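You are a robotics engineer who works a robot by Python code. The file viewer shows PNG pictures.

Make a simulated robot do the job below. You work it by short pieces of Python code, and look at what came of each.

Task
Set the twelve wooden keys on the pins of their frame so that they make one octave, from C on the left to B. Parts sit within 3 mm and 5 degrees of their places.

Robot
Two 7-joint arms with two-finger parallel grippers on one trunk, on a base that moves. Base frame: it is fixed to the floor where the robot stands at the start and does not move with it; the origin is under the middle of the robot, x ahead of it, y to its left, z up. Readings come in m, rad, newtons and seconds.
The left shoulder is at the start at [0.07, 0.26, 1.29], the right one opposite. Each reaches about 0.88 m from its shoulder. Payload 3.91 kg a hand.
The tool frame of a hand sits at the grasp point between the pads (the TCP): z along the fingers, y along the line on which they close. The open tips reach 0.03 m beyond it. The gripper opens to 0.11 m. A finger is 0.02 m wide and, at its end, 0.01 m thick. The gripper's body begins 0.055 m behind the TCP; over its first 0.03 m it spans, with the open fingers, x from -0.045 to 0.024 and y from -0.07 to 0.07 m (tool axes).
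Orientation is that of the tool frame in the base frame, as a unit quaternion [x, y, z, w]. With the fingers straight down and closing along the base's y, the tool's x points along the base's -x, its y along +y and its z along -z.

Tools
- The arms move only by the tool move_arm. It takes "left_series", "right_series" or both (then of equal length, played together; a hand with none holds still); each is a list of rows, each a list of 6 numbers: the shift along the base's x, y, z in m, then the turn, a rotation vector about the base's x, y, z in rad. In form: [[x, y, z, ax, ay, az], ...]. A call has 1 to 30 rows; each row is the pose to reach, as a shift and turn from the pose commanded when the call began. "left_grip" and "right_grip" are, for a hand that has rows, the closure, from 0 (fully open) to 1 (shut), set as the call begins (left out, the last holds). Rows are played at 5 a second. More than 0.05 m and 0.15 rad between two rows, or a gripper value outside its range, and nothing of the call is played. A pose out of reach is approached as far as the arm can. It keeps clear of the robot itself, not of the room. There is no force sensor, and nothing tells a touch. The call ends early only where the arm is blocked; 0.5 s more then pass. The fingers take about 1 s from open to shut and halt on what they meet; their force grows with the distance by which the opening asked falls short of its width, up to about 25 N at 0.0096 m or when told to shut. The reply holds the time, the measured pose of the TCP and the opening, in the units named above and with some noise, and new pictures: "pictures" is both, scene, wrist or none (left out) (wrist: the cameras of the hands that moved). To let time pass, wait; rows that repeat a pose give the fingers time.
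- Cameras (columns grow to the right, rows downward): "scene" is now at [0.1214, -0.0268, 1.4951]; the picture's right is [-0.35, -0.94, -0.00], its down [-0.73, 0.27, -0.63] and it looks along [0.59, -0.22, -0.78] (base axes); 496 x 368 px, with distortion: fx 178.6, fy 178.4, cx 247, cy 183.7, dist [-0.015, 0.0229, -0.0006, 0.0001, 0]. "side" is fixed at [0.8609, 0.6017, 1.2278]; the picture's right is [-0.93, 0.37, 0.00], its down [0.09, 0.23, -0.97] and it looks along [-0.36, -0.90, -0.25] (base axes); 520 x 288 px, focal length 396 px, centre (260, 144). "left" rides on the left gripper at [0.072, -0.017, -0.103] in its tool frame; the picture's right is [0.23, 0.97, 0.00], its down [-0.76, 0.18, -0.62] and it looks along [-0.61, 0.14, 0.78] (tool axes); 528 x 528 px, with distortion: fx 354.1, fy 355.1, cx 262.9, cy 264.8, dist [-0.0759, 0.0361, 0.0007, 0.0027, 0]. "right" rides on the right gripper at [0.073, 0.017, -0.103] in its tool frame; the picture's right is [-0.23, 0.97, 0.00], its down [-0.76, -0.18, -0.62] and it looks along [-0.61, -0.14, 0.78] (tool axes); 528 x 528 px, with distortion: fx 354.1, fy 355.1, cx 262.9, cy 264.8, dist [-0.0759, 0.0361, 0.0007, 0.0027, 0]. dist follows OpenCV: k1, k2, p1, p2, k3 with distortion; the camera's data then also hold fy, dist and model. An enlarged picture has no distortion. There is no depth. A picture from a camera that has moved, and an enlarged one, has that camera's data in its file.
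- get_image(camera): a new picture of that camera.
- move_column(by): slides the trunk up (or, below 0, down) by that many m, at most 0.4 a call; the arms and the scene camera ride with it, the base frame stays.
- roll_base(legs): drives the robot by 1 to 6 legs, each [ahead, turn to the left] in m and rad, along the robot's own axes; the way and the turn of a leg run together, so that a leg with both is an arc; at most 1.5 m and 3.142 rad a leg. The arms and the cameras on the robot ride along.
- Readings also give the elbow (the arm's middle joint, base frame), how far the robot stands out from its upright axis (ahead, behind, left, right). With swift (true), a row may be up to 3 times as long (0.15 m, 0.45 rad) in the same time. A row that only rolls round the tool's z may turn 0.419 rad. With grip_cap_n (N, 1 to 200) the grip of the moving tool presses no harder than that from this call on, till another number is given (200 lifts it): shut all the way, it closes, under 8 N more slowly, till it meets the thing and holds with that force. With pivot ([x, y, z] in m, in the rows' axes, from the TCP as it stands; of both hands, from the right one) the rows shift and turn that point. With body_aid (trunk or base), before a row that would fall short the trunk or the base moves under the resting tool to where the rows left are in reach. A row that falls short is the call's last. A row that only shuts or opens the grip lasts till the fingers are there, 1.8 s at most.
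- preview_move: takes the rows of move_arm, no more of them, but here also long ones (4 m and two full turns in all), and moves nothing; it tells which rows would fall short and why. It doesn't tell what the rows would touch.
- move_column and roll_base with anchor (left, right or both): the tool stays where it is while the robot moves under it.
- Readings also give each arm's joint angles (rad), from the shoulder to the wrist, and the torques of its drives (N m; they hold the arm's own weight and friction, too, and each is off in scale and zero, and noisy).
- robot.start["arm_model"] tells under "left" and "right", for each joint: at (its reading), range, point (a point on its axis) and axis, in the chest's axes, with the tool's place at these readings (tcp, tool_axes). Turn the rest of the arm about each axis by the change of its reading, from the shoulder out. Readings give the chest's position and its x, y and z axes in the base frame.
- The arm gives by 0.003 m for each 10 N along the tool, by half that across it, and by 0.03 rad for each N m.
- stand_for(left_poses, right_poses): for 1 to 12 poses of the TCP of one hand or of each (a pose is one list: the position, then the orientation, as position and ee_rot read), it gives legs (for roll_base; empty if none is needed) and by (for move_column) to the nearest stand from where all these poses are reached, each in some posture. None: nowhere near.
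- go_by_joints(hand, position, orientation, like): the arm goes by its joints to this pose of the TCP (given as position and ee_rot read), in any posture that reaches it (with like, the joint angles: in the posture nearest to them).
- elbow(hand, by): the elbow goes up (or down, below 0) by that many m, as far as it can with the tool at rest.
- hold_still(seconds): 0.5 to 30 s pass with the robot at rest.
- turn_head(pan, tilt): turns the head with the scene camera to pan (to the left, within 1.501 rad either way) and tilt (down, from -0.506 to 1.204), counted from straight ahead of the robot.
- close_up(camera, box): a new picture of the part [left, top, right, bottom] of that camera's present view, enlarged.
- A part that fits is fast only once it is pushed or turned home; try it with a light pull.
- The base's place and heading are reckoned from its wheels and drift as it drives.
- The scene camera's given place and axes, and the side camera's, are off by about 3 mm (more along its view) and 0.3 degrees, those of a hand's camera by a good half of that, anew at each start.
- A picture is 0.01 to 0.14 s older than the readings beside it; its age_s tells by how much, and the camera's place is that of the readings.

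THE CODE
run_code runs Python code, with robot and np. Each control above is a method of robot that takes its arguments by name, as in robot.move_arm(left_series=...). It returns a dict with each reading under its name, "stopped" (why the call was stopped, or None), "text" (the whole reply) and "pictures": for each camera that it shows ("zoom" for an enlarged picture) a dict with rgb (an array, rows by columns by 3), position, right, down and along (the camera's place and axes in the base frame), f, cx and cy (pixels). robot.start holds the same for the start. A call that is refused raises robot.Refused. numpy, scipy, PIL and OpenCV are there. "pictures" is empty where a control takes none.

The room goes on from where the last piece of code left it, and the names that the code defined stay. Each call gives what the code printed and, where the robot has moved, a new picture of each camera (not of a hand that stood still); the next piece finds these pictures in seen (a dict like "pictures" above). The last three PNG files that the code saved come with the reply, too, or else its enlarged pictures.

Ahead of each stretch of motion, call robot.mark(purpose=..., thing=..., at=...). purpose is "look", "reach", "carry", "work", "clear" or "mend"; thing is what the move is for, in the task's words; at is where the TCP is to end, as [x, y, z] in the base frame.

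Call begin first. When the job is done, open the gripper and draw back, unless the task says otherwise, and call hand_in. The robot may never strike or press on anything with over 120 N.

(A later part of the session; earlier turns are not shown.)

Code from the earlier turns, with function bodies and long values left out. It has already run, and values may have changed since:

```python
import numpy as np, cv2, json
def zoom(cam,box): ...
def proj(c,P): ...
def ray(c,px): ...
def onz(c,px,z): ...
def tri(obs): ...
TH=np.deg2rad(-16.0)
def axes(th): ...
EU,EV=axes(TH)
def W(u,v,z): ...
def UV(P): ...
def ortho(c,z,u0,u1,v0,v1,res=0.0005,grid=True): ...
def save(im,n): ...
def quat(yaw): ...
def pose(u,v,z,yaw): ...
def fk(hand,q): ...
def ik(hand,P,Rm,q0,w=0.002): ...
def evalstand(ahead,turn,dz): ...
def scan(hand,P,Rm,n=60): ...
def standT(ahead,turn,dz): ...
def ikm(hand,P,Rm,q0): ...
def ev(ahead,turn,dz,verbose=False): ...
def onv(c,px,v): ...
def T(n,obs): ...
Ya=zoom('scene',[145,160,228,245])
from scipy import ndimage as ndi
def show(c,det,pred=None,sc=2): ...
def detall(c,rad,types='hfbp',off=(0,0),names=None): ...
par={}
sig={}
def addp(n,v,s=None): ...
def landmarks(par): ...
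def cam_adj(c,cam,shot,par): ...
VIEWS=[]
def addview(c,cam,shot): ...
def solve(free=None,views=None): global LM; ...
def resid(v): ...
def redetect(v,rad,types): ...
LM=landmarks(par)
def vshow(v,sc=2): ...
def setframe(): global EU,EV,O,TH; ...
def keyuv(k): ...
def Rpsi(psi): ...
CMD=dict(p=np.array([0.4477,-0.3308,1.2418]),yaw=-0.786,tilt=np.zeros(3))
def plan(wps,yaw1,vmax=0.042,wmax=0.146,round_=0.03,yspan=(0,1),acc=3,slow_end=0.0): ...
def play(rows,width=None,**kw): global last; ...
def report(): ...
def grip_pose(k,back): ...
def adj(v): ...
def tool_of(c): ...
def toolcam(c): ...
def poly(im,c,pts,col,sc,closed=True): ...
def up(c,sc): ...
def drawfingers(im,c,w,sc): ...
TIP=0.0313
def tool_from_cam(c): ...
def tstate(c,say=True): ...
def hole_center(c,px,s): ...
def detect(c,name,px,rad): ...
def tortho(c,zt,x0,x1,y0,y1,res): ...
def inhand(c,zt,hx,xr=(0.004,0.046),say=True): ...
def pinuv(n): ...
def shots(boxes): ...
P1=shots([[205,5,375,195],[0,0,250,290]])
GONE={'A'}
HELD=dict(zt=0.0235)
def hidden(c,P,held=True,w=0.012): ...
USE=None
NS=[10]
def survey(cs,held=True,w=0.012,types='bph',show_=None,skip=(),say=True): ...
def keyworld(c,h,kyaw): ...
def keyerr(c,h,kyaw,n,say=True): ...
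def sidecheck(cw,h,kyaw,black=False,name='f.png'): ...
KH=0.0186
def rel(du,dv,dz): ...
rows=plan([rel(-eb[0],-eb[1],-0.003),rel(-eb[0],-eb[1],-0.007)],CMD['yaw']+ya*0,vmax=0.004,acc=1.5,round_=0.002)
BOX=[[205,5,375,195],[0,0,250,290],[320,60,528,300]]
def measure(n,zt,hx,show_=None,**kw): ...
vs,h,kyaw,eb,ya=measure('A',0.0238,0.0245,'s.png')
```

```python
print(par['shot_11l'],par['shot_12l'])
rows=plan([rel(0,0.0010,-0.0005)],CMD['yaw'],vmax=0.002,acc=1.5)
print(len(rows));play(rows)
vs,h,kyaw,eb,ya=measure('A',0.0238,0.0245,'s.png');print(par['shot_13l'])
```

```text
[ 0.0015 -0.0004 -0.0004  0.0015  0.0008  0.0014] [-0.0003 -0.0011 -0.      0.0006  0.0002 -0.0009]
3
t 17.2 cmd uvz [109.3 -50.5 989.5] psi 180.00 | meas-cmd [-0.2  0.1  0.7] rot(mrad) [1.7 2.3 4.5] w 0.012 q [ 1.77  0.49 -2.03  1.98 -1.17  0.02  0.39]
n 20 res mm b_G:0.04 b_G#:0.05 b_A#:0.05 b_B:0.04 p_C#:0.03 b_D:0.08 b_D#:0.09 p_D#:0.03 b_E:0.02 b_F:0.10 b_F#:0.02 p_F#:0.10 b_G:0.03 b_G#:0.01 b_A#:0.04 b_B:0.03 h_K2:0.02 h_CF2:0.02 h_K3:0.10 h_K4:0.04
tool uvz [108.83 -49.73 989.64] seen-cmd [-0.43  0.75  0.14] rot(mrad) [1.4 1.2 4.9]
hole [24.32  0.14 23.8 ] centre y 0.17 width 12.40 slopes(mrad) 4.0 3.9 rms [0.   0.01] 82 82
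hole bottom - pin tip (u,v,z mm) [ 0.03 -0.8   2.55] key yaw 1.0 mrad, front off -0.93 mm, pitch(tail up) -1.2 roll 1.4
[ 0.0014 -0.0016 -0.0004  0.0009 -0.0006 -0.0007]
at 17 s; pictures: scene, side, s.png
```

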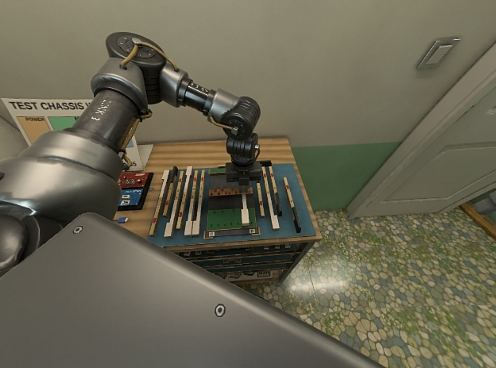

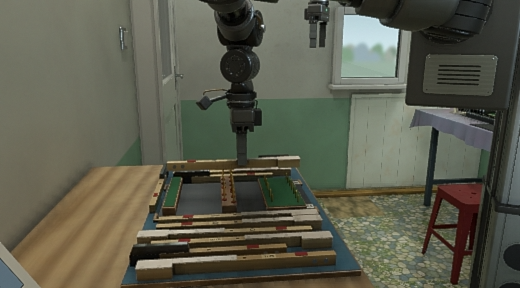

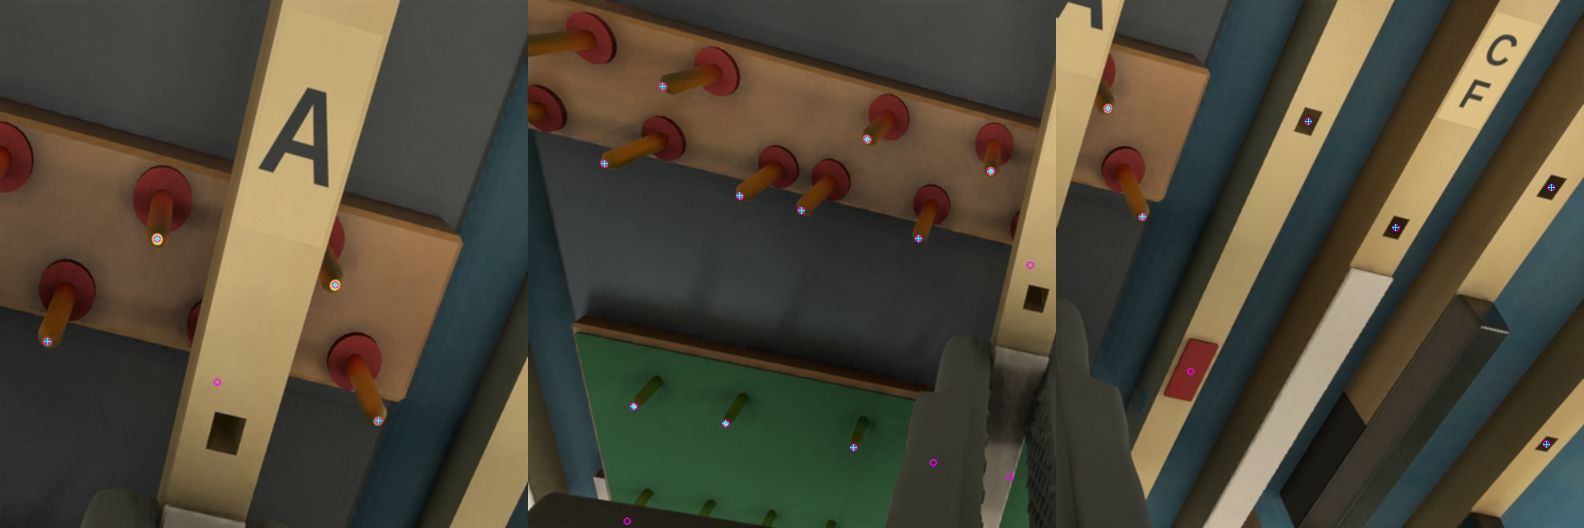

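```python
def insert(du,dv,dz,dyaw=0,first=0.0008,step=0.0035):
    """take up the sideways error in the first rows, then straight down"""
    d=du*EU+dv*EV;rows=[np.r_[d*0.5+[0,0,-first*.3],0,0,dyaw*.5],np.r_[d+[0,0,-first*.65],0,0,dyaw],np.r_[d+[0,0,-first],0,0,dyaw]]
    n=int(np.ceil((dz-first)/step))+2;vel=np.minimum(np.minimum(np.arange(1,n+1),np.arange(n,0,-1)),2.5);zs=first+(dz-first)*np.cumsum(vel)/vel.sum()
    return np.array(rows+[np.r_[d+[0,0,-z],0,0,dyaw] for z in zs])
play(insert(-eb[0],-eb[1],0.0205,-ya))
vs,h,kyaw,eb,ya=measure('A',0.0238,0.0245,'s.png')
sidecheck(adj(vs[0]),h,kyaw)
```

```text
t 19.8 cmd uvz [109.2 -49.7 969. ] psi 179.94 | meas-cmd [-0.   0.1  0.6] rot(mrad) [1.4 4.2 5.5] w 0.012 q [ 1.72  0.48 -2.04  1.96 -1.16 -0.02  0.37]
n 18 res mm b_G:0.17 b_G#:0.04 b_A#:0.06 b_B:0.62 p_C#:0.02 b_D:0.03 b_D#:0.06 p_D#:0.09 b_E:0.02 b_F:0.02 b_F#:0.03 p_F#:0.20 b_G:0.11 b_G#:0.03 b_A#:0.05 b_B:0.04 h_K2:0.02 h_CF2:0.01
tool uvz [109.01 -48.73 968.84] seen-cmd [-0.21  0.95 -0.16] rot(mrad) [1.8 1.7 5.6]
hole [24.28  0.14 23.8 ] centre y 0.15 width 12.40 slopes(mrad) 3.3 3.5 rms [0.   0.01] 83 83
hole bottom - pin tip (u,v,z mm) [  0.16   0.21 -18.25] key yaw 1.2 mrad, front off 0.05 mm, pitch(tail up) -1.7 roll 1.8
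at 20 s; pictures: scene, left, side, s.png, f.png
```

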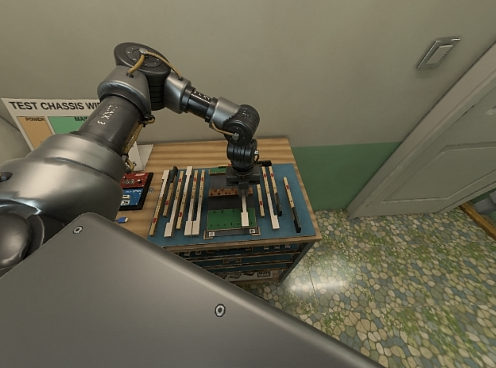

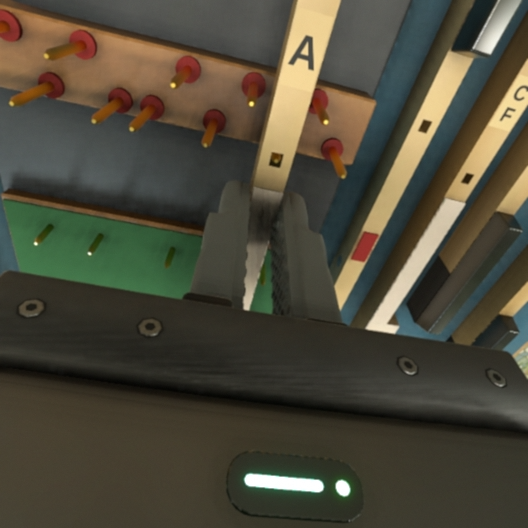

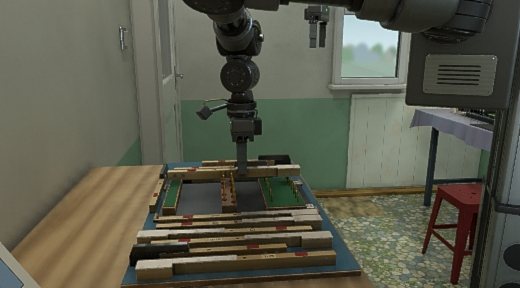

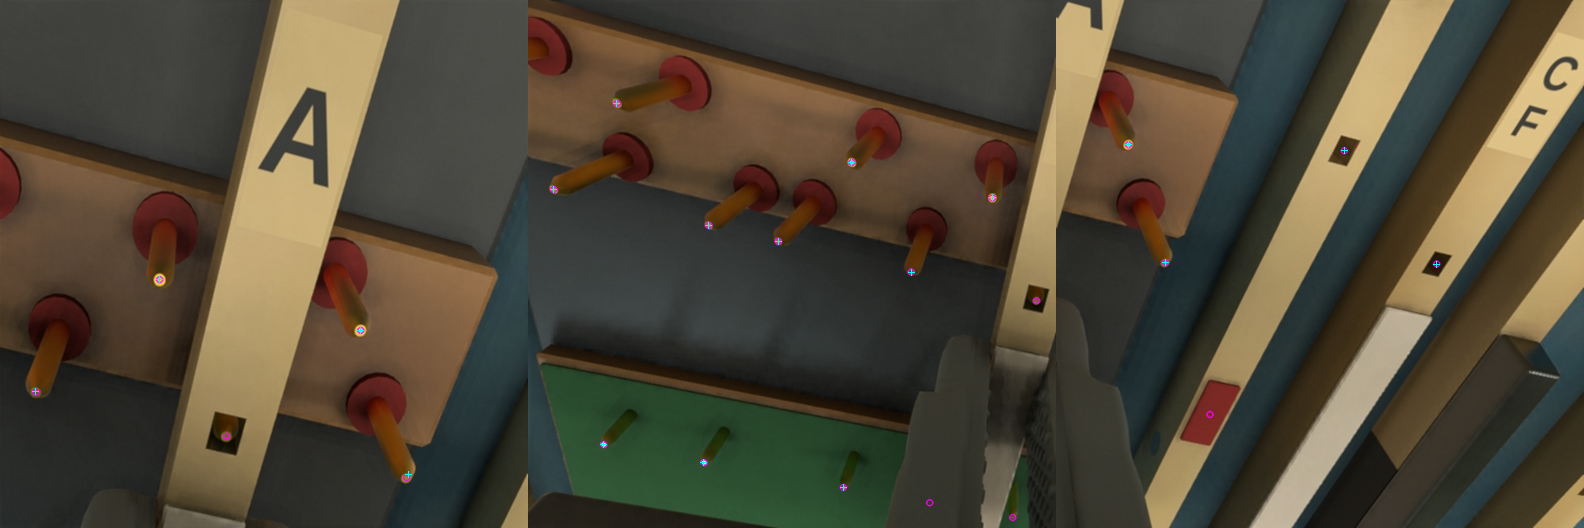

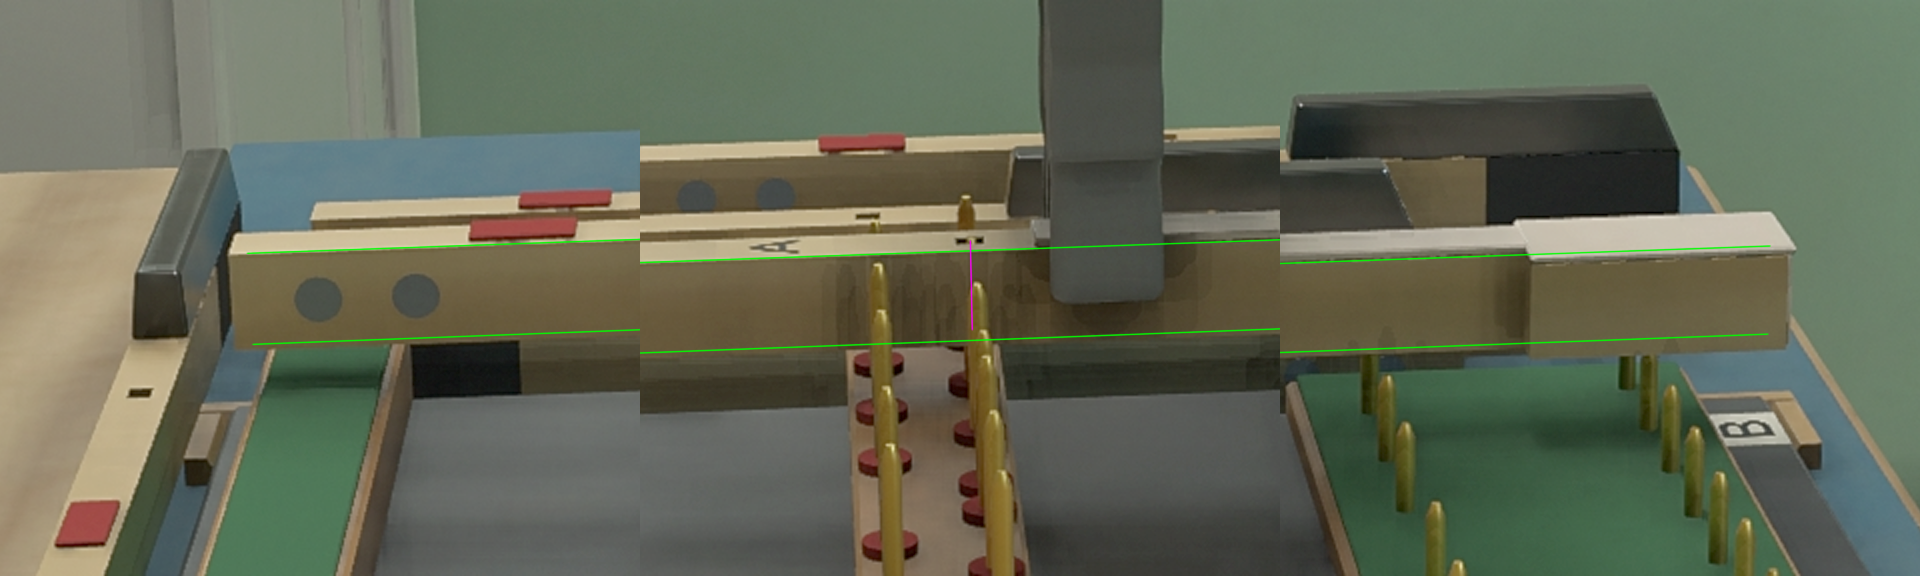

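```python
rows=plan([rel(-0.0001,-0.0001,-0.0102)],CMD['yaw'],vmax=0.0035,acc=1.5)
play(rows)
B0=zoom('side',[160,155,310,200])
robot.mark(purpose='clear',thing='white key A',at=rel(0,0,0.04).round(4).tolist())
play(np.zeros((1,6)),width=0.0175)
B1=zoom('side',[160,155,310,200])
B2=zoom('left',[150,0,420,320])
save(np.vstack([up(B0,3)[150:700],up(B1,3)[150:700]]),'f.png');save(B2['rgb'],'g.png')
```

```text
t 21.0 cmd uvz [109.1 -49.8 958.8] psi 179.94 | meas-cmd [0.1 0.1 1.1] rot(mrad) [2.  0.3 5.5] w 0.012 q [ 1.7   0.48 -2.04  1.95 -1.15 -0.04  0.37]
t 21.6 cmd uvz [109.1 -49.8 958.8] psi 179.94 | meas-cmd [-0.7 -0.8  0.1] rot(mrad) [ 0.6 -4.  -4.7] w 0.0174 q [ 1.7   0.48 -2.05  1.95 -1.15 -0.04  0.36]
at 22 s; pictures: scene, left, side, f.png, g.png
```

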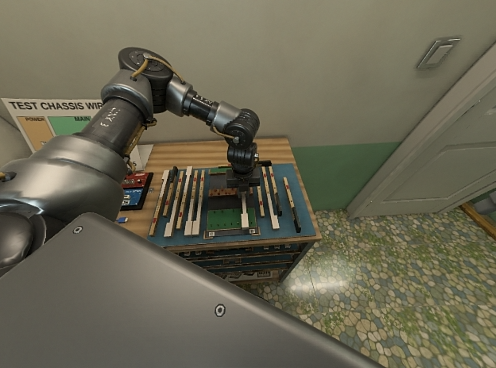

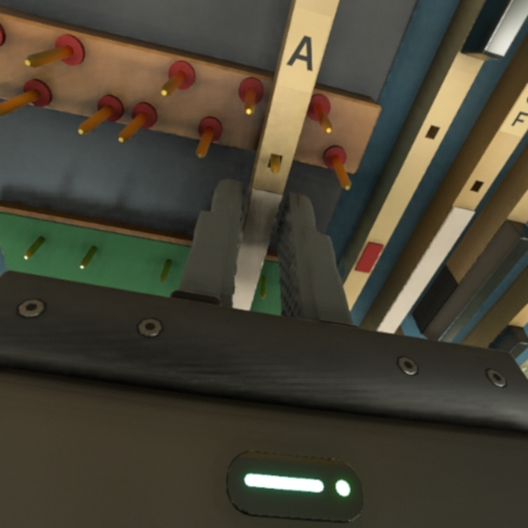

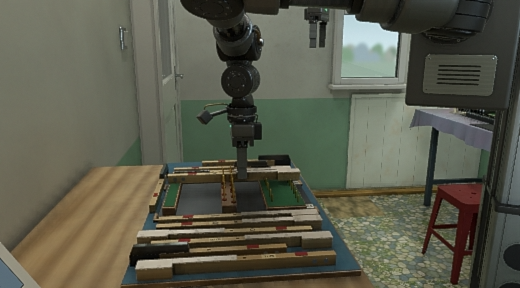

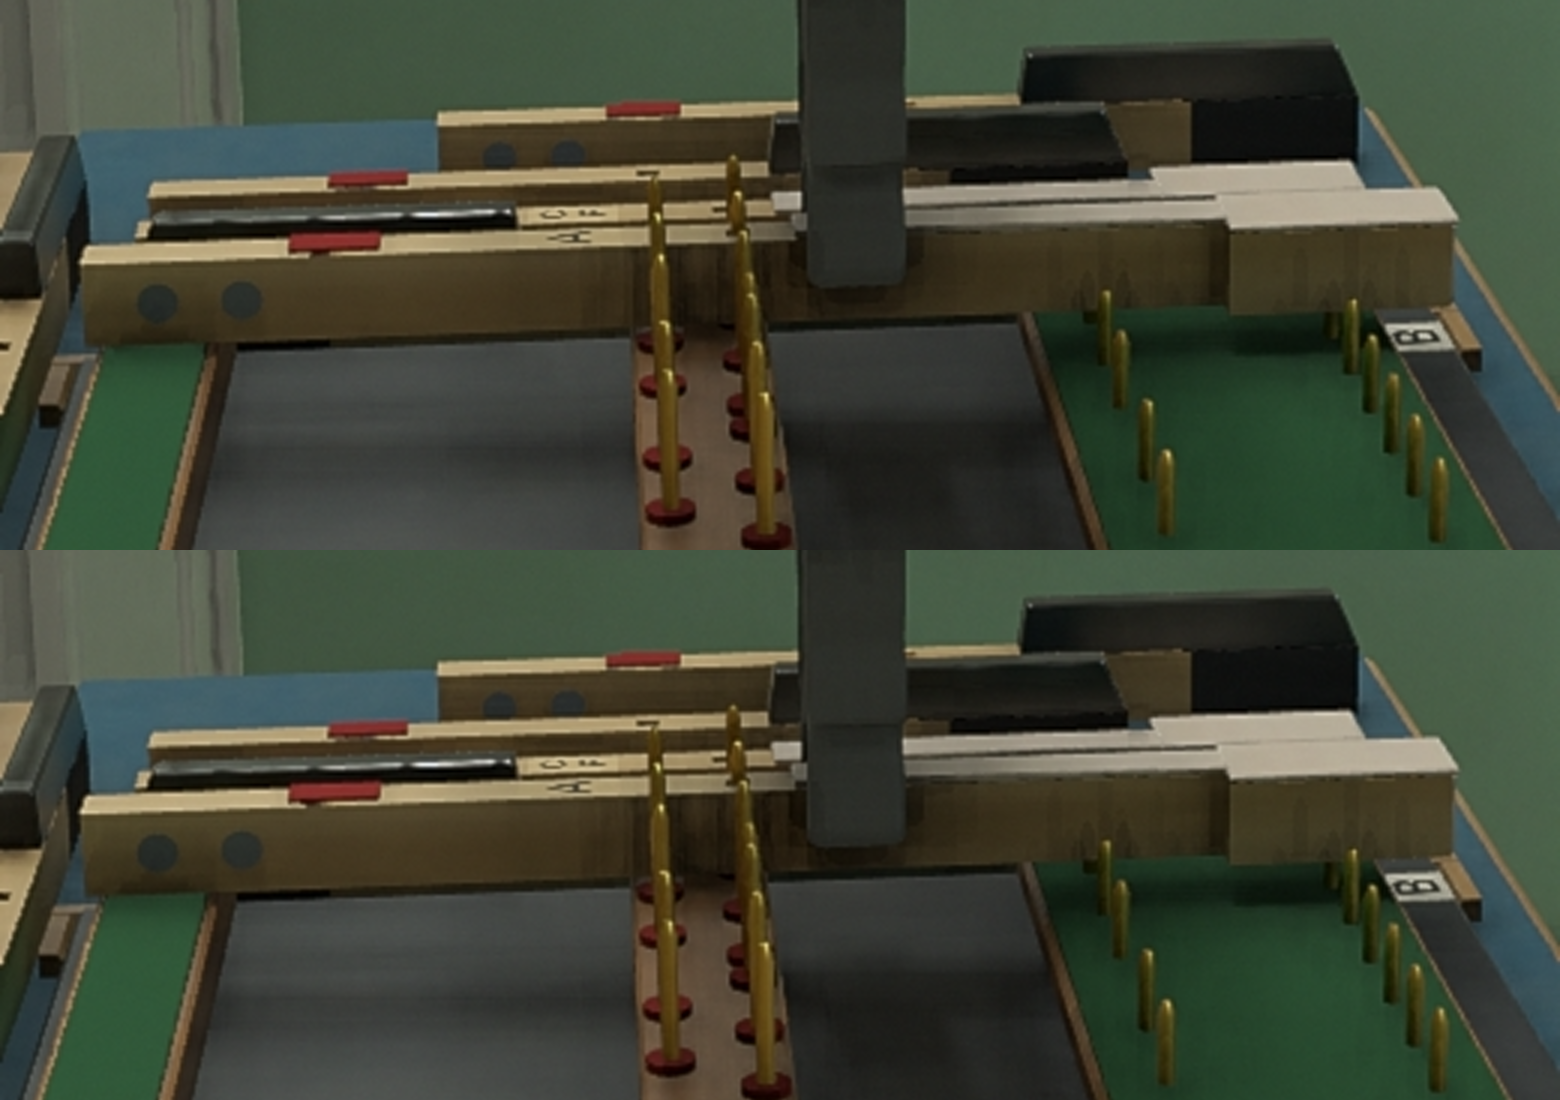

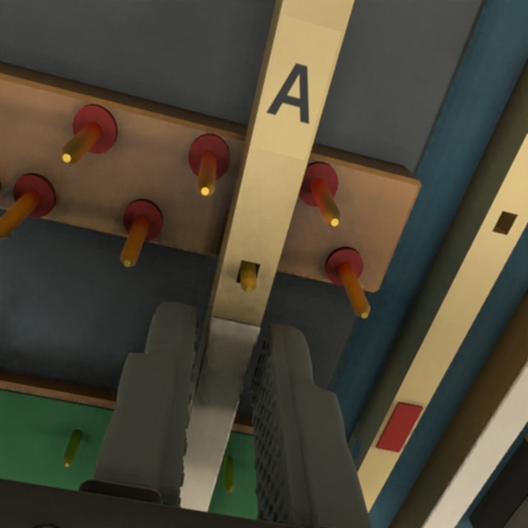

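```python
def plan2(wps,yaw1,vmax=0.045,wmax=0.147,round_=0.03,yspan=None,a0=0.007,a1=0.0035):
    """rounded polyline; speeds up by a0 and slows by a1 (m per row, per row). yspan: metres kept free of turning at both ends"""
    P=[CMD['p']]+[np.array(w,float) for w in wps];pts=[P[0]]
    for i in range(1,len(P)-1):
        a,b,c=P[i-1],P[i],P[i+1];rr=round_[i-1] if hasattr(round_,'__len__') else round_
        la,lc=np.linalg.norm(a-b),np.linalg.norm(c-b)
        A=b+(a-b)/la*min(rr,la*(1 if i==1 else .5));C=b+(c-b)/lc*min(rr,lc*(1 if i==len(P)-2 else .5))
        pts+=[(1-t)**2*A+2*t*(1-t)*b+t*t*C for t in np.linspace(0,1,12)]
    pts.append(P[-1]);pts=np.array(pts)
    s=np.r_[0,np.cumsum(np.linalg.norm(np.diff(pts,axis=0),axis=1)+1e-9)];L=s[-1];S=np.linspace(0,L,1500)
    X=np.stack([np.interp(S,s,pts[:,i]) for i in range(3)],1)
    y0,y1=yspan or (0,0);f=np.clip((S-y0)/(L-y0-y1),0,1)
    f=ndi.uniform_filter1d(f,121,mode='nearest');f=(f-f[0])/(f[-1]-f[0]);Y=(yaw1-CMD['yaw'])*f
    Sm=(S[1:]+S[:-1])/2
    vm=np.minimum(vmax,np.minimum(np.sqrt(2*a0*Sm),np.minimum(np.sqrt(2*a1*(L-Sm)),0.0012+0.55*(L-Sm))))
    dt=np.maximum(np.diff(S)/vm,np.abs(np.diff(Y))/wmax);Tm=np.r_[0,np.cumsum(dt)];n=int(np.ceil(Tm[-1]))
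    tr=np.arange(1,n+1)/n*Tm[-1];rows=np.zeros((n,6))
    for i in range(3): rows[:,i]=np.interp(tr,Tm,X[:,i])-CMD['p'][i]
    rows[:,5]=np.interp(tr,Tm,Y);return rows
OFF=np.array([-0.0003,0.0009,0.0])     # seen minus commanded, frame axes
ZT=0.0238
def Wc(u,v,z): return W(u-OFF[0],v-OFF[1],z-OFF[2])
def reach(k,thing,width,zt=ZT,back=0.024,psi=None,ztravel=1.015,go=True):
    u,v,a=grip_pose(k,back);u0,v0,z0=UV(CMD['p']);zg=par['ztop'][0]+zt
    psi=a+np.pi if psi is None else psi
    rows=plan2([W(u0,v0,ztravel),Wc(u,v,ztravel),Wc(u,v,zg)],TH+psi,round_=[0.025,0.045],yspan=(0.04,0.05))
    if not go: return rows
    robot.mark(purpose='reach',thing=thing,at=Wc(u,v,zg).round(4).tolist())
    return play(rows,width=width)
rows=reach('EB2','',0.0175,go=False)
print(len(rows));print(np.round(UV(CMD['p']+rows[:,:3])*1000,1))
```

```text
17
[[ 109.1  -49.8  962.5]
 [ 109.1  -49.8  972.8]
 [ 109.1  -49.8  989.5]
 [ 109.1  -41.6 1010.3]
 [ 109.2  -12.8 1015. ]
 [ 109.3   21.  1015. ]
 [ 109.3   52.1 1015. ]
 [ 109.4   79.8 1014.7]
 [ 109.4  103.  1007.6]
 [ 109.5  115.9  991.1]
 [ 109.5  119.   973.4]
 [ 109.5  119.2  958.7]
 [ 109.5  119.2  947.2]
 [ 109.5  119.2  940.1]
 [ 109.5  119.2  935.9]
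 [ 109.5  119.2  933.4]
 [ 109.5  119.2  932. ]]
at 22 s; pictures: none, as the robot has not moved
```

```python
def reach(k,thing,width=None,zt=ZT,back=0.024,psi=None,ztravel=1.015,hover=0.018,go=True,via=()):
    u,v,a=grip_pose(k,back);u0,v0,z0=UV(CMD['p']);zg=par['ztop'][0]+zt
    psi=a+np.pi if psi is None else psi
    rows=plan2([W(u0,v0,ztravel),*via,Wc(u,v,ztravel),Wc(u,v,zg+hover)],TH+psi,round_=[0.025]+[.05]*len(via)+[0.04],yspan=(0.04,0.035))
    if not go: return rows
    robot.mark(purpose='reach',thing=thing,at=Wc(u,v,zg).round(4).tolist())
    return play(rows,width=width)
def atkey(k,w,back=0.024,show_='s.png'):
    cs=shots([[180,0,380,220],[0,0,250,290],[300,20,528,300]])
    vs=survey(cs,held=False,w=w,show_=show_);p,Rt,d,e=tstate(adj(vs[0]))
    a=par['key_'+k][2];G=LM['h_'+k]-axes(a)[0]*back;er=G-p
    ya=(a-np.arctan2(Rt[1,0],Rt[0,0])+np.pi/2)%np.pi-np.pi/2
    print('to go (u,v) mm',round(er@EU*1000,2),round(er@EV*1000,2),'tool above key top %.2f'%(-er[2]*1000),'yaw to go %.1f'%(ya*1000))
    return vs,er,ya
reach('EB2','white key B (marked EB)')
vs,er,ya=atkey('EB2',0.0175)
```

```text
t 25.1 cmd uvz [109.5 119.2 950. ] psi 179.96 | meas-cmd [-0.3  1.3  1.4] rot(mrad) [ 2.3 -1.7 -5.1] w 0.0174 q [ 1.76  0.94 -2.16  2.22 -1.15 -0.17  0.13]
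n 10 res mm h_D:0.03 h_EB2:0.08 h_EB1:0.15 h_G:0.03 h_D:0.05 h_EB2:0.08 b_C:0.02 b_C#:0.06 b_D:0.05 h_EB2:0.10
tool uvz [109.43 120.7  950.15] seen-cmd [-0.04  1.51  0.12] rot(mrad) [ 1.3 -2.4 -2.8]
to go (u,v) mm -0.26 -0.61 tool above key top 41.92 yaw to go 2.8
at 25 s; pictures: scene, left, side, s.png
```

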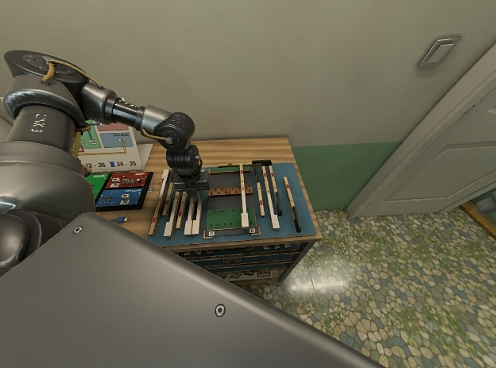

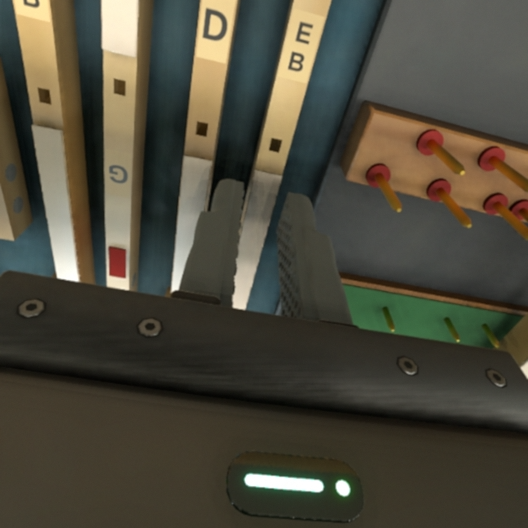

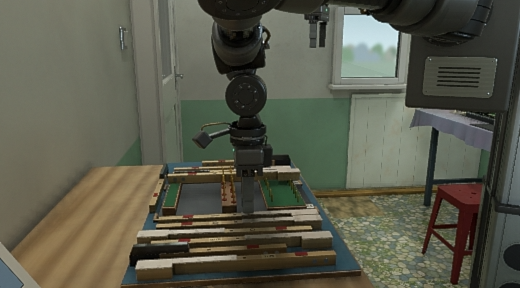

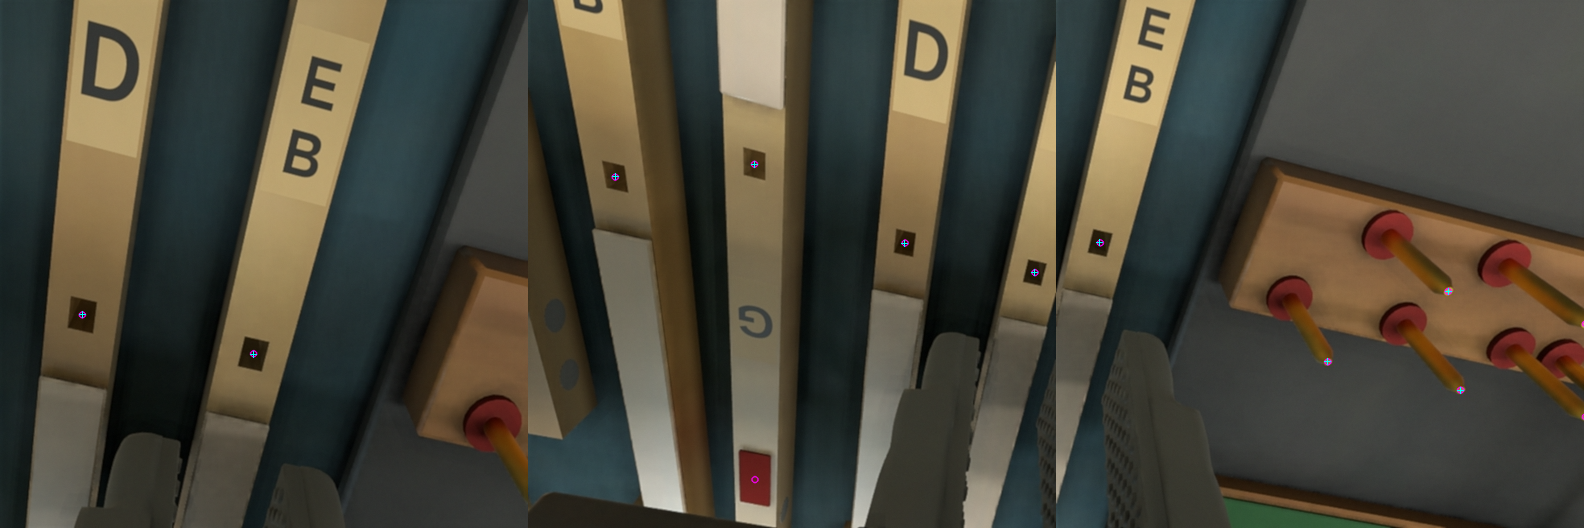

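```python
def grab(k,er,ya,zt=ZT,back=0.024,gain=0.7):
    global HB
    rows=plan2([CMD['p']+[er[0]*gain,er[1]*gain,(er[2]+zt)*0.35],CMD['p']+[er[0]*gain,er[1]*gain,er[2]+zt]],CMD['yaw']+ya,round_=0.003,a0=0.005)
    play(rows);play(np.zeros((1,6)),width=0.0);GONE.add(k);HELD['zt']=zt
    c=zoom('left',BOX[0]);HB=inhand(c,zt,back);return c
c=grab('EB2',er,ya)
Q=zoom('scene',[200,160,270,242])
save(np.hstack([up(c,1.4)[:738],up(Q,2)]),'f.png')
```

```text
t 26.6 cmd uvz [109.3 118.8 931.9] psi 180.13 | meas-cmd [-0.7  0.9  0.8] rot(mrad) [ 2.3 -1.7  2.3] w 0.0174 q [ 1.7   0.93 -2.16  2.19 -1.12 -0.21  0.12]
t 27.1 cmd uvz [109.3 118.8 931.9] psi 180.13 | meas-cmd [-0.6  0.9  0.7] rot(mrad) [ 2.3 -1.7  2.3] w 0.0119 q [ 1.7   0.93 -2.16  2.19 -1.12 -0.21  0.12]
hole [23.96  0.18 23.8 ] centre y 0.20 width 12.41 slopes(mrad) 5.0 4.4 rms [0. 0.] 82 82
at 27 s; pictures: scene, left, side, f.png
```

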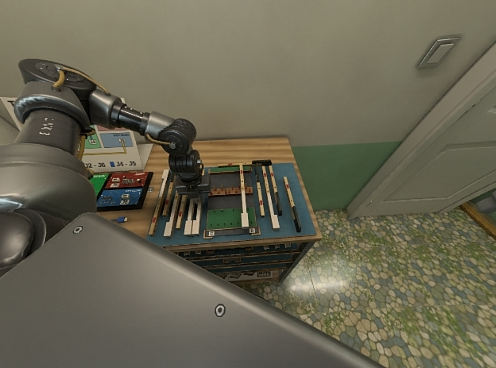

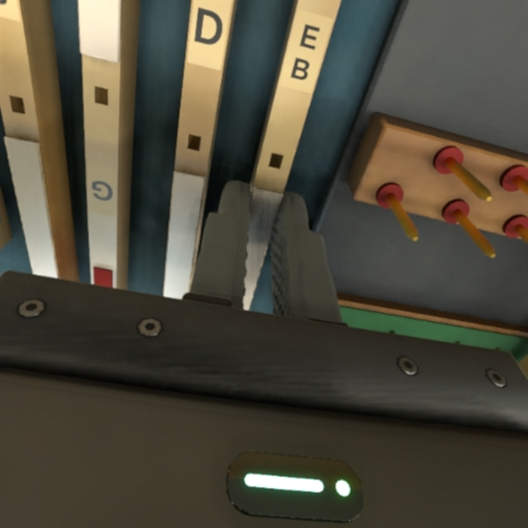

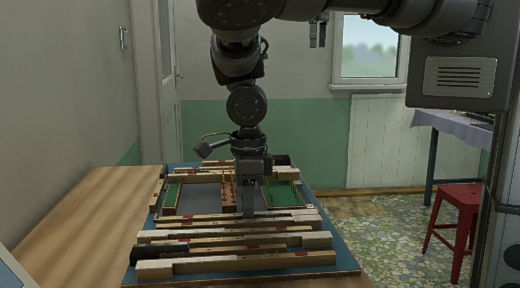

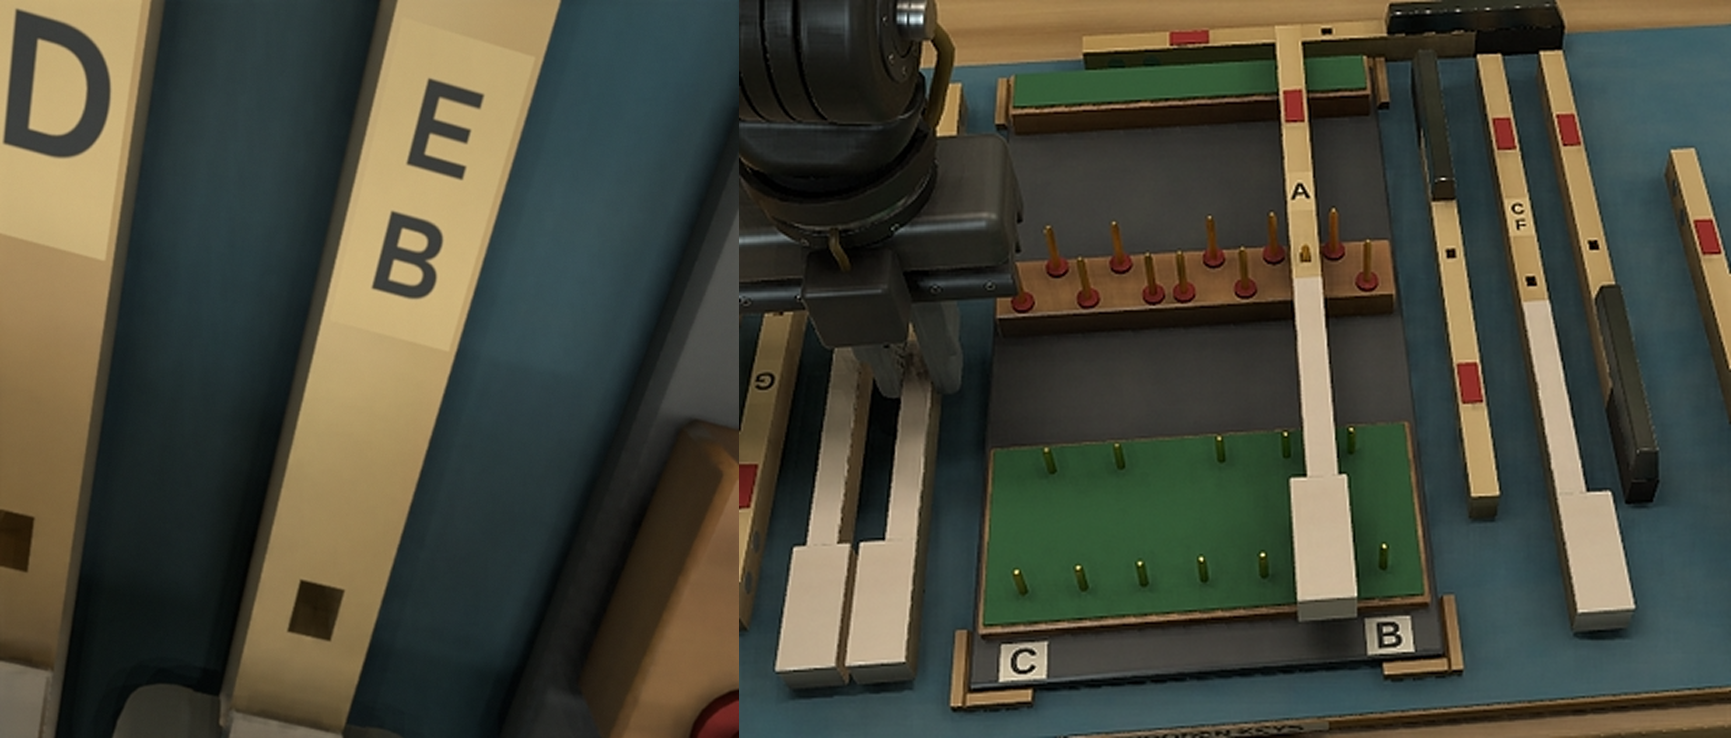

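```python
def carry(n,thing,psi=np.pi,ztravel=1.017,gap=0.003,via=(),go=True,yspan=(0.06,0.025)):
    h=HB[0];zt=HELD['zt'];ub,vb_=pinuv(n);u0,v0,z0=UV(CMD['p']);sg=-np.cos(psi)
    ut=ub-h[0];vt=vb_+sg*h[1];zh=par['zb'][0]+gap+KH+zt
    rows=plan2([W(u0,v0,ztravel),*via,Wc(ut,vt,ztravel),Wc(ut,vt,zh)],TH+psi,round_=[0.035]+[.05]*len(via)+[0.02],yspan=yspan,vmax=0.04,a1=0.003)
    if not go: return rows
    robot.mark(purpose='carry',thing=thing,at=Wc(ut,vt,zh-gap-0.03).round(4).tolist())
    return play(rows)
rows=carry('B','',go=False);print(np.round(UV(CMD['p']+rows[:,:3])*1000,1)[:,1:].tolist())
carry('B','white key B')
USE=set(k for k in LM if k[0] in 'bp')-{'p_A'}
vs,h,kyaw,eb,ya=measure('B',ZT,0.024,'s.png')
```

```text
[[118.8, 935.6], [118.8, 945.5], [118.8, 961.9], [118.6, 984.5], [107.6, 1010.3], [77.1, 1017.0], [47.9, 1017.0], [21.3, 1017.0], [-2.5, 1017.0], [-23.6, 1017.0], [-42.0, 1017.0], [-57.6, 1016.9], [-69.9, 1013.4], [-75.5, 1005.1], [-76.5, 998.4], [-76.6, 994.3], [-76.6, 991.9], [-76.6, 990.7]]
t 31.0 cmd uvz [109.4 -76.6 990.7] psi 180.00 | meas-cmd [0.1 0.9 0.6] rot(mrad) [ 2.3 -1.7  4.5] w 0.0002 q [ 1.77  0.43 -2.    1.92 -1.18  0.05  0.4 ]
n 18 res mm b_A:0.05 b_A#:0.06 h_K2:0.04 p_C#:0.04 p_D#:0.02 b_E:0.00 b_F:0.01 b_F#:0.06 p_F#:0.03 b_G:0.05 b_G#:0.03 p_G#:0.11 b_A:0.17 b_A#:0.06 h_K2:0.01 h_CF2:0.01 h_K3:0.10 h_K4:0.01
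tool uvz [109.32 -75.9  990.48] seen-cmd [-0.08  0.66 -0.17] rot(mrad) [ 1.4 -3.6  4.9]
Traceback (most recent call last):
  File "code33", line 8, in measure
    h,kyaw,yc,wd=inhand(cs[0],zt,hx);eb,ya=keyerr(adj(vs[0]),h,kyaw,n)
                 ~~~~~~^^^^^^^^^^^^^
  File "code29", line 9, in inhand
    iy,ix=np.unravel_index(g.argmin(),g.shape);q=hole_center(c,(ix,iy),s);h=onz(t,q,zt)
                                                                            ~~~^^^^^^^^
  File "code4", line 19, in onz
    d=ray(c,px);return c['position']+d*(z-c['position'][2])/d[2]
  File "code4", line 11, in ray
    u,v=px
    ^^^
TypeError: cannot unpack non-iterable NoneType object
at 31 s; pictures: scene, left, side, s.png
```

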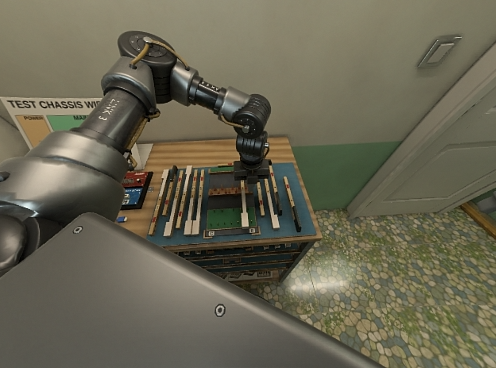

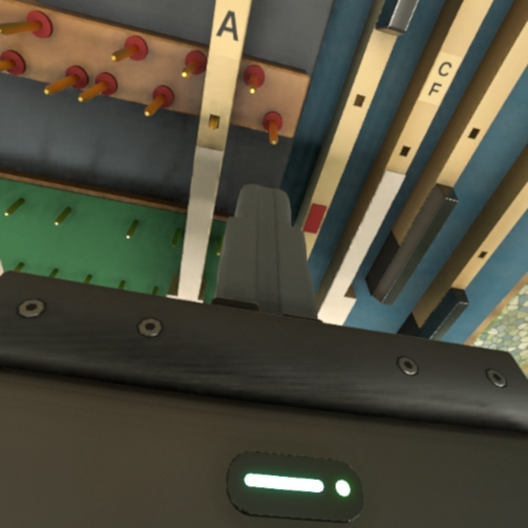

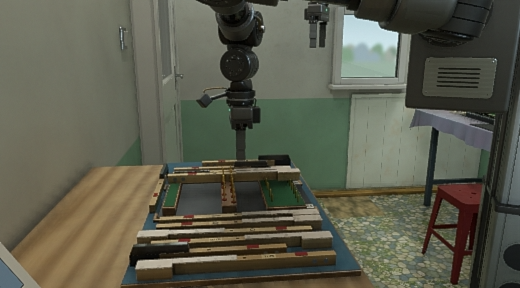

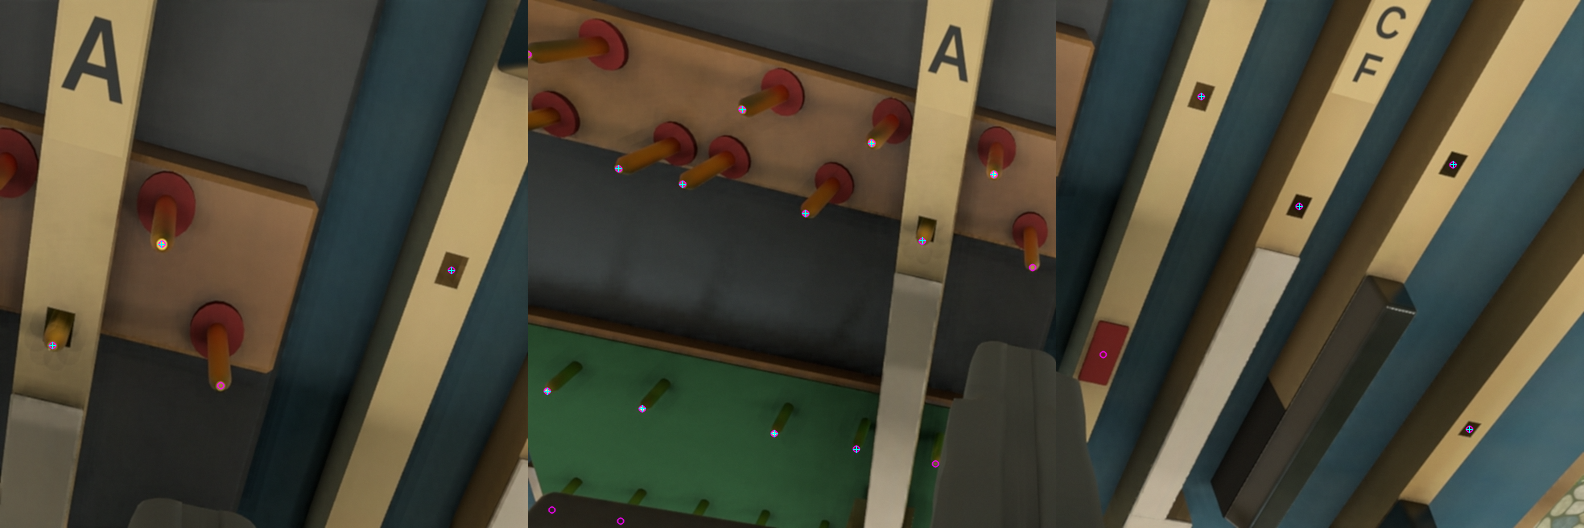

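```python
Q1=zoom('scene',[145,160,228,245])
Q2=zoom('side',[130,190,360,285])
save(np.hstack([up(Q1,2),up(Ya,2)]),'f.png');save(up(Q2,3),'g.png')
```

```text
at 31 s; pictures: f.png, g.png
```

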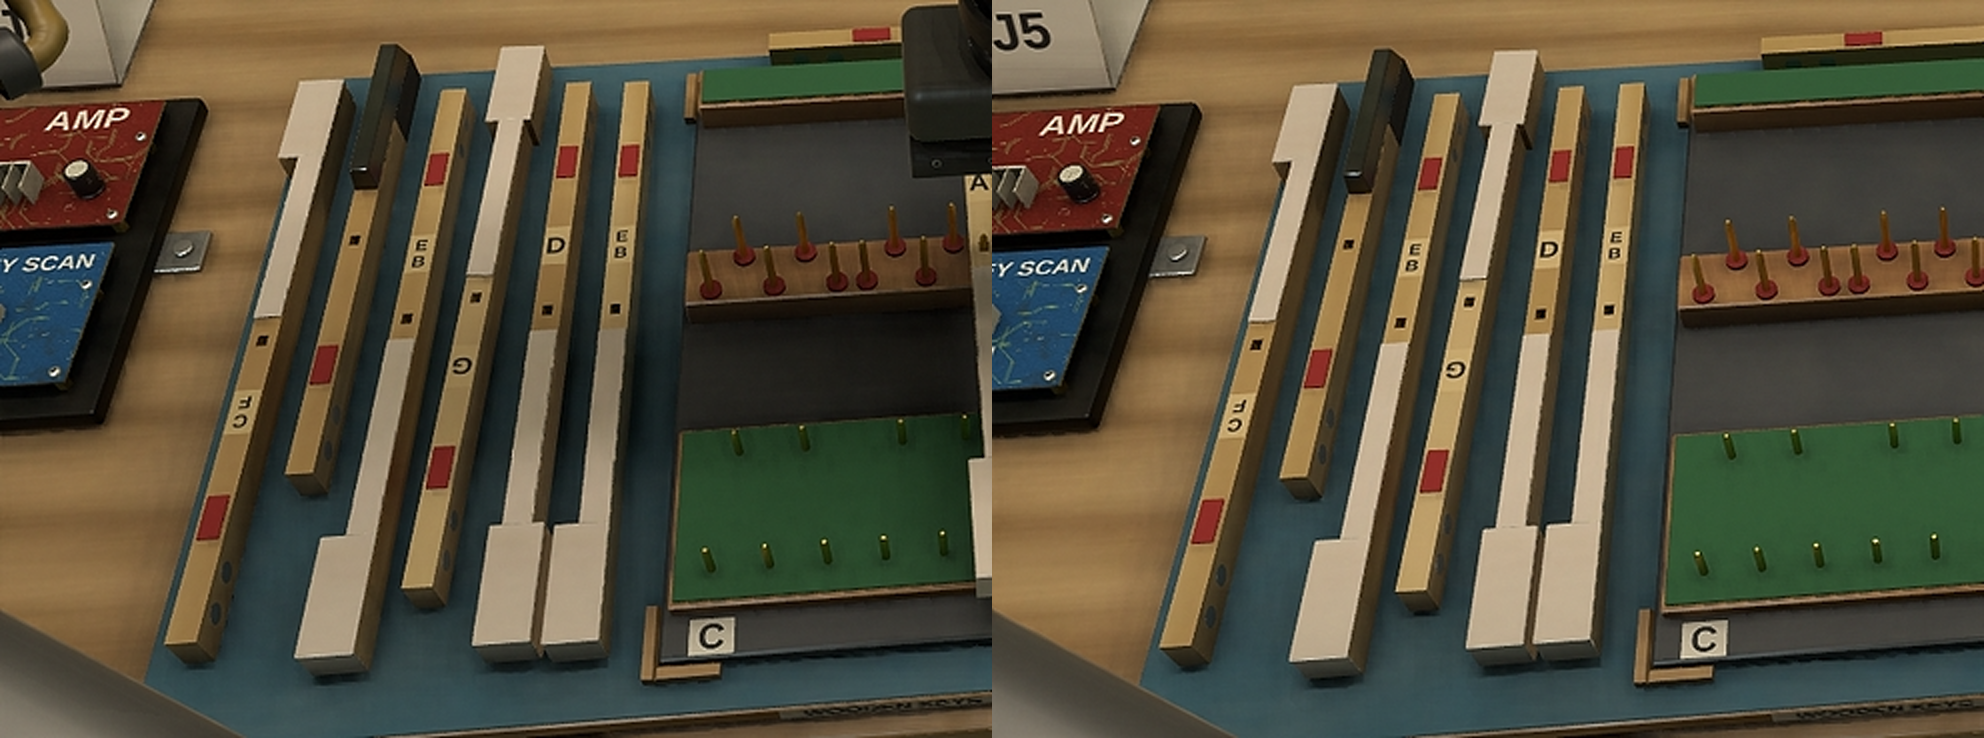

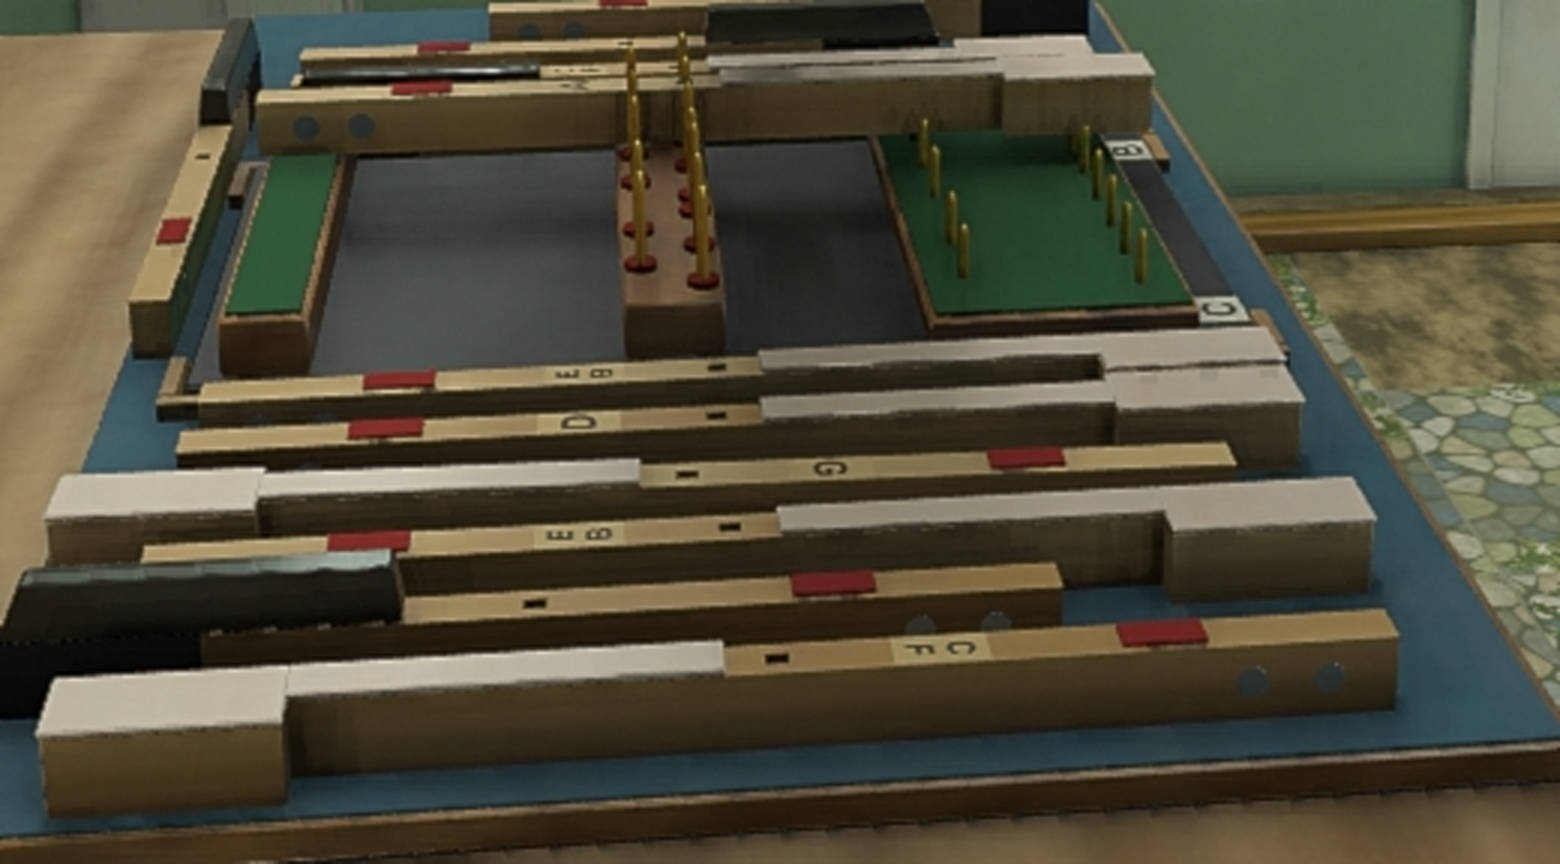

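```python
GONE.discard('EB2')
vq=addview(Q1,'scene','q1');sig['shot_q1'][:]=[.002]*3+[.004]*3
for rad in (6,3):
    redetect(vq,rad,'hfp');mine={k:vq['det'].pop(k) for k in ('h_EB2','f_EB2') if k in vq['det']}
    solve(free=['shot_q1'],views=[vq])
print({k:np.round(e,1) for k,e in resid(vq).items() if np.abs(e).max()>.6},par['shot_q1'])
old=keyuv('EB2')
for vv in VIEWS: vv['det'].pop('h_EB2',None);vv['det'].pop('f_EB2',None)
vq['det'].update(mine);solve(free=['key_EB2'],views=[vq]);print(old,keyuv('EB2'))
def atkey(k,w,back=0.024,show_='s.png',xr=(0.004,0.04)):
    cs=shots([[180,0,380,220],[0,0,250,290],[300,20,528,300]])
    vs=survey(cs,held=False,w=w,show_=show_,skip=('h_'+k,));p,Rt,d,e=tstate(adj(vs[0]))
    Hm=Rt.T@(LM['h_'+k]-p);h,ky,yc,wd=inhand(cs[0],Hm[2],Hm[0],xr=xr)
    print('expected hole',np.round(Hm*1000,2))
    er=Rt@h-Rt[:,0]*back-Rt[:,1]*0.00015;er[2]=par['ztop'][0]-p[2];ya=-(ky-0.0045)
    print('to go (u,v) mm',round(er@EU*1000,2),round(er@EV*1000,2),'tool above key top %.2f'%(-er[2]*1000),'yaw to go %.1f'%(ya*1000))
    return vs,er,ya
ZT=0.0195
rows=reach('EB2','',zt=ZT,hover=0.022,go=False)
robot.mark(purpose='mend',thing='white key B (marked EB)',at=(CMD['p']+rows[-1,:3]-[0,0,.022]).round(4).tolist())
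play(rows,width=0.019)
vs,er,ya=atkey('EB2',0.019)
```

```text
{} [ 0.0004  0.0002 -0.0001 -0.0004 -0.0007 -0.0005]
(np.float64(0.13317842008709355), np.float64(0.1200727165874218), np.float64(-0.0006212206177526602)) (np.float64(0.13143897797000512), np.float64(0.12033681442957501), np.float64(0.004704370326921226))
t 34.6 cmd uvz [107.7 119.3 949.7] psi 180.27 | meas-cmd [-0.3  0.4 -0.6] rot(mrad) [ 2.3 -1.7 -0.2] w 0.0191 q [ 1.75  0.94 -2.16  2.22 -1.15 -0.18  0.15]
n 7 res mm h_D:0.08 h_EB1:0.10 h_G:0.02 h_D:0.08 b_C:0.04 b_C#:0.04 b_D:0.02
tool uvz [107.34 120.8  949.22] seen-cmd [-0.4   1.47 -0.52] rot(mrad) [ 1.7 -1.6  0.2]
hole [24.02  0.65 41.02] centre y 0.67 width 12.44 slopes(mrad) -1.0 -1.5 rms [0. 0.] 70 70
expected hole [24.03  0.65 41.02]
to go (u,v) mm 0.08 -0.43 tool above key top 40.98 yaw to go 5.7
at 35 s; pictures: scene, left, side, s.png
```

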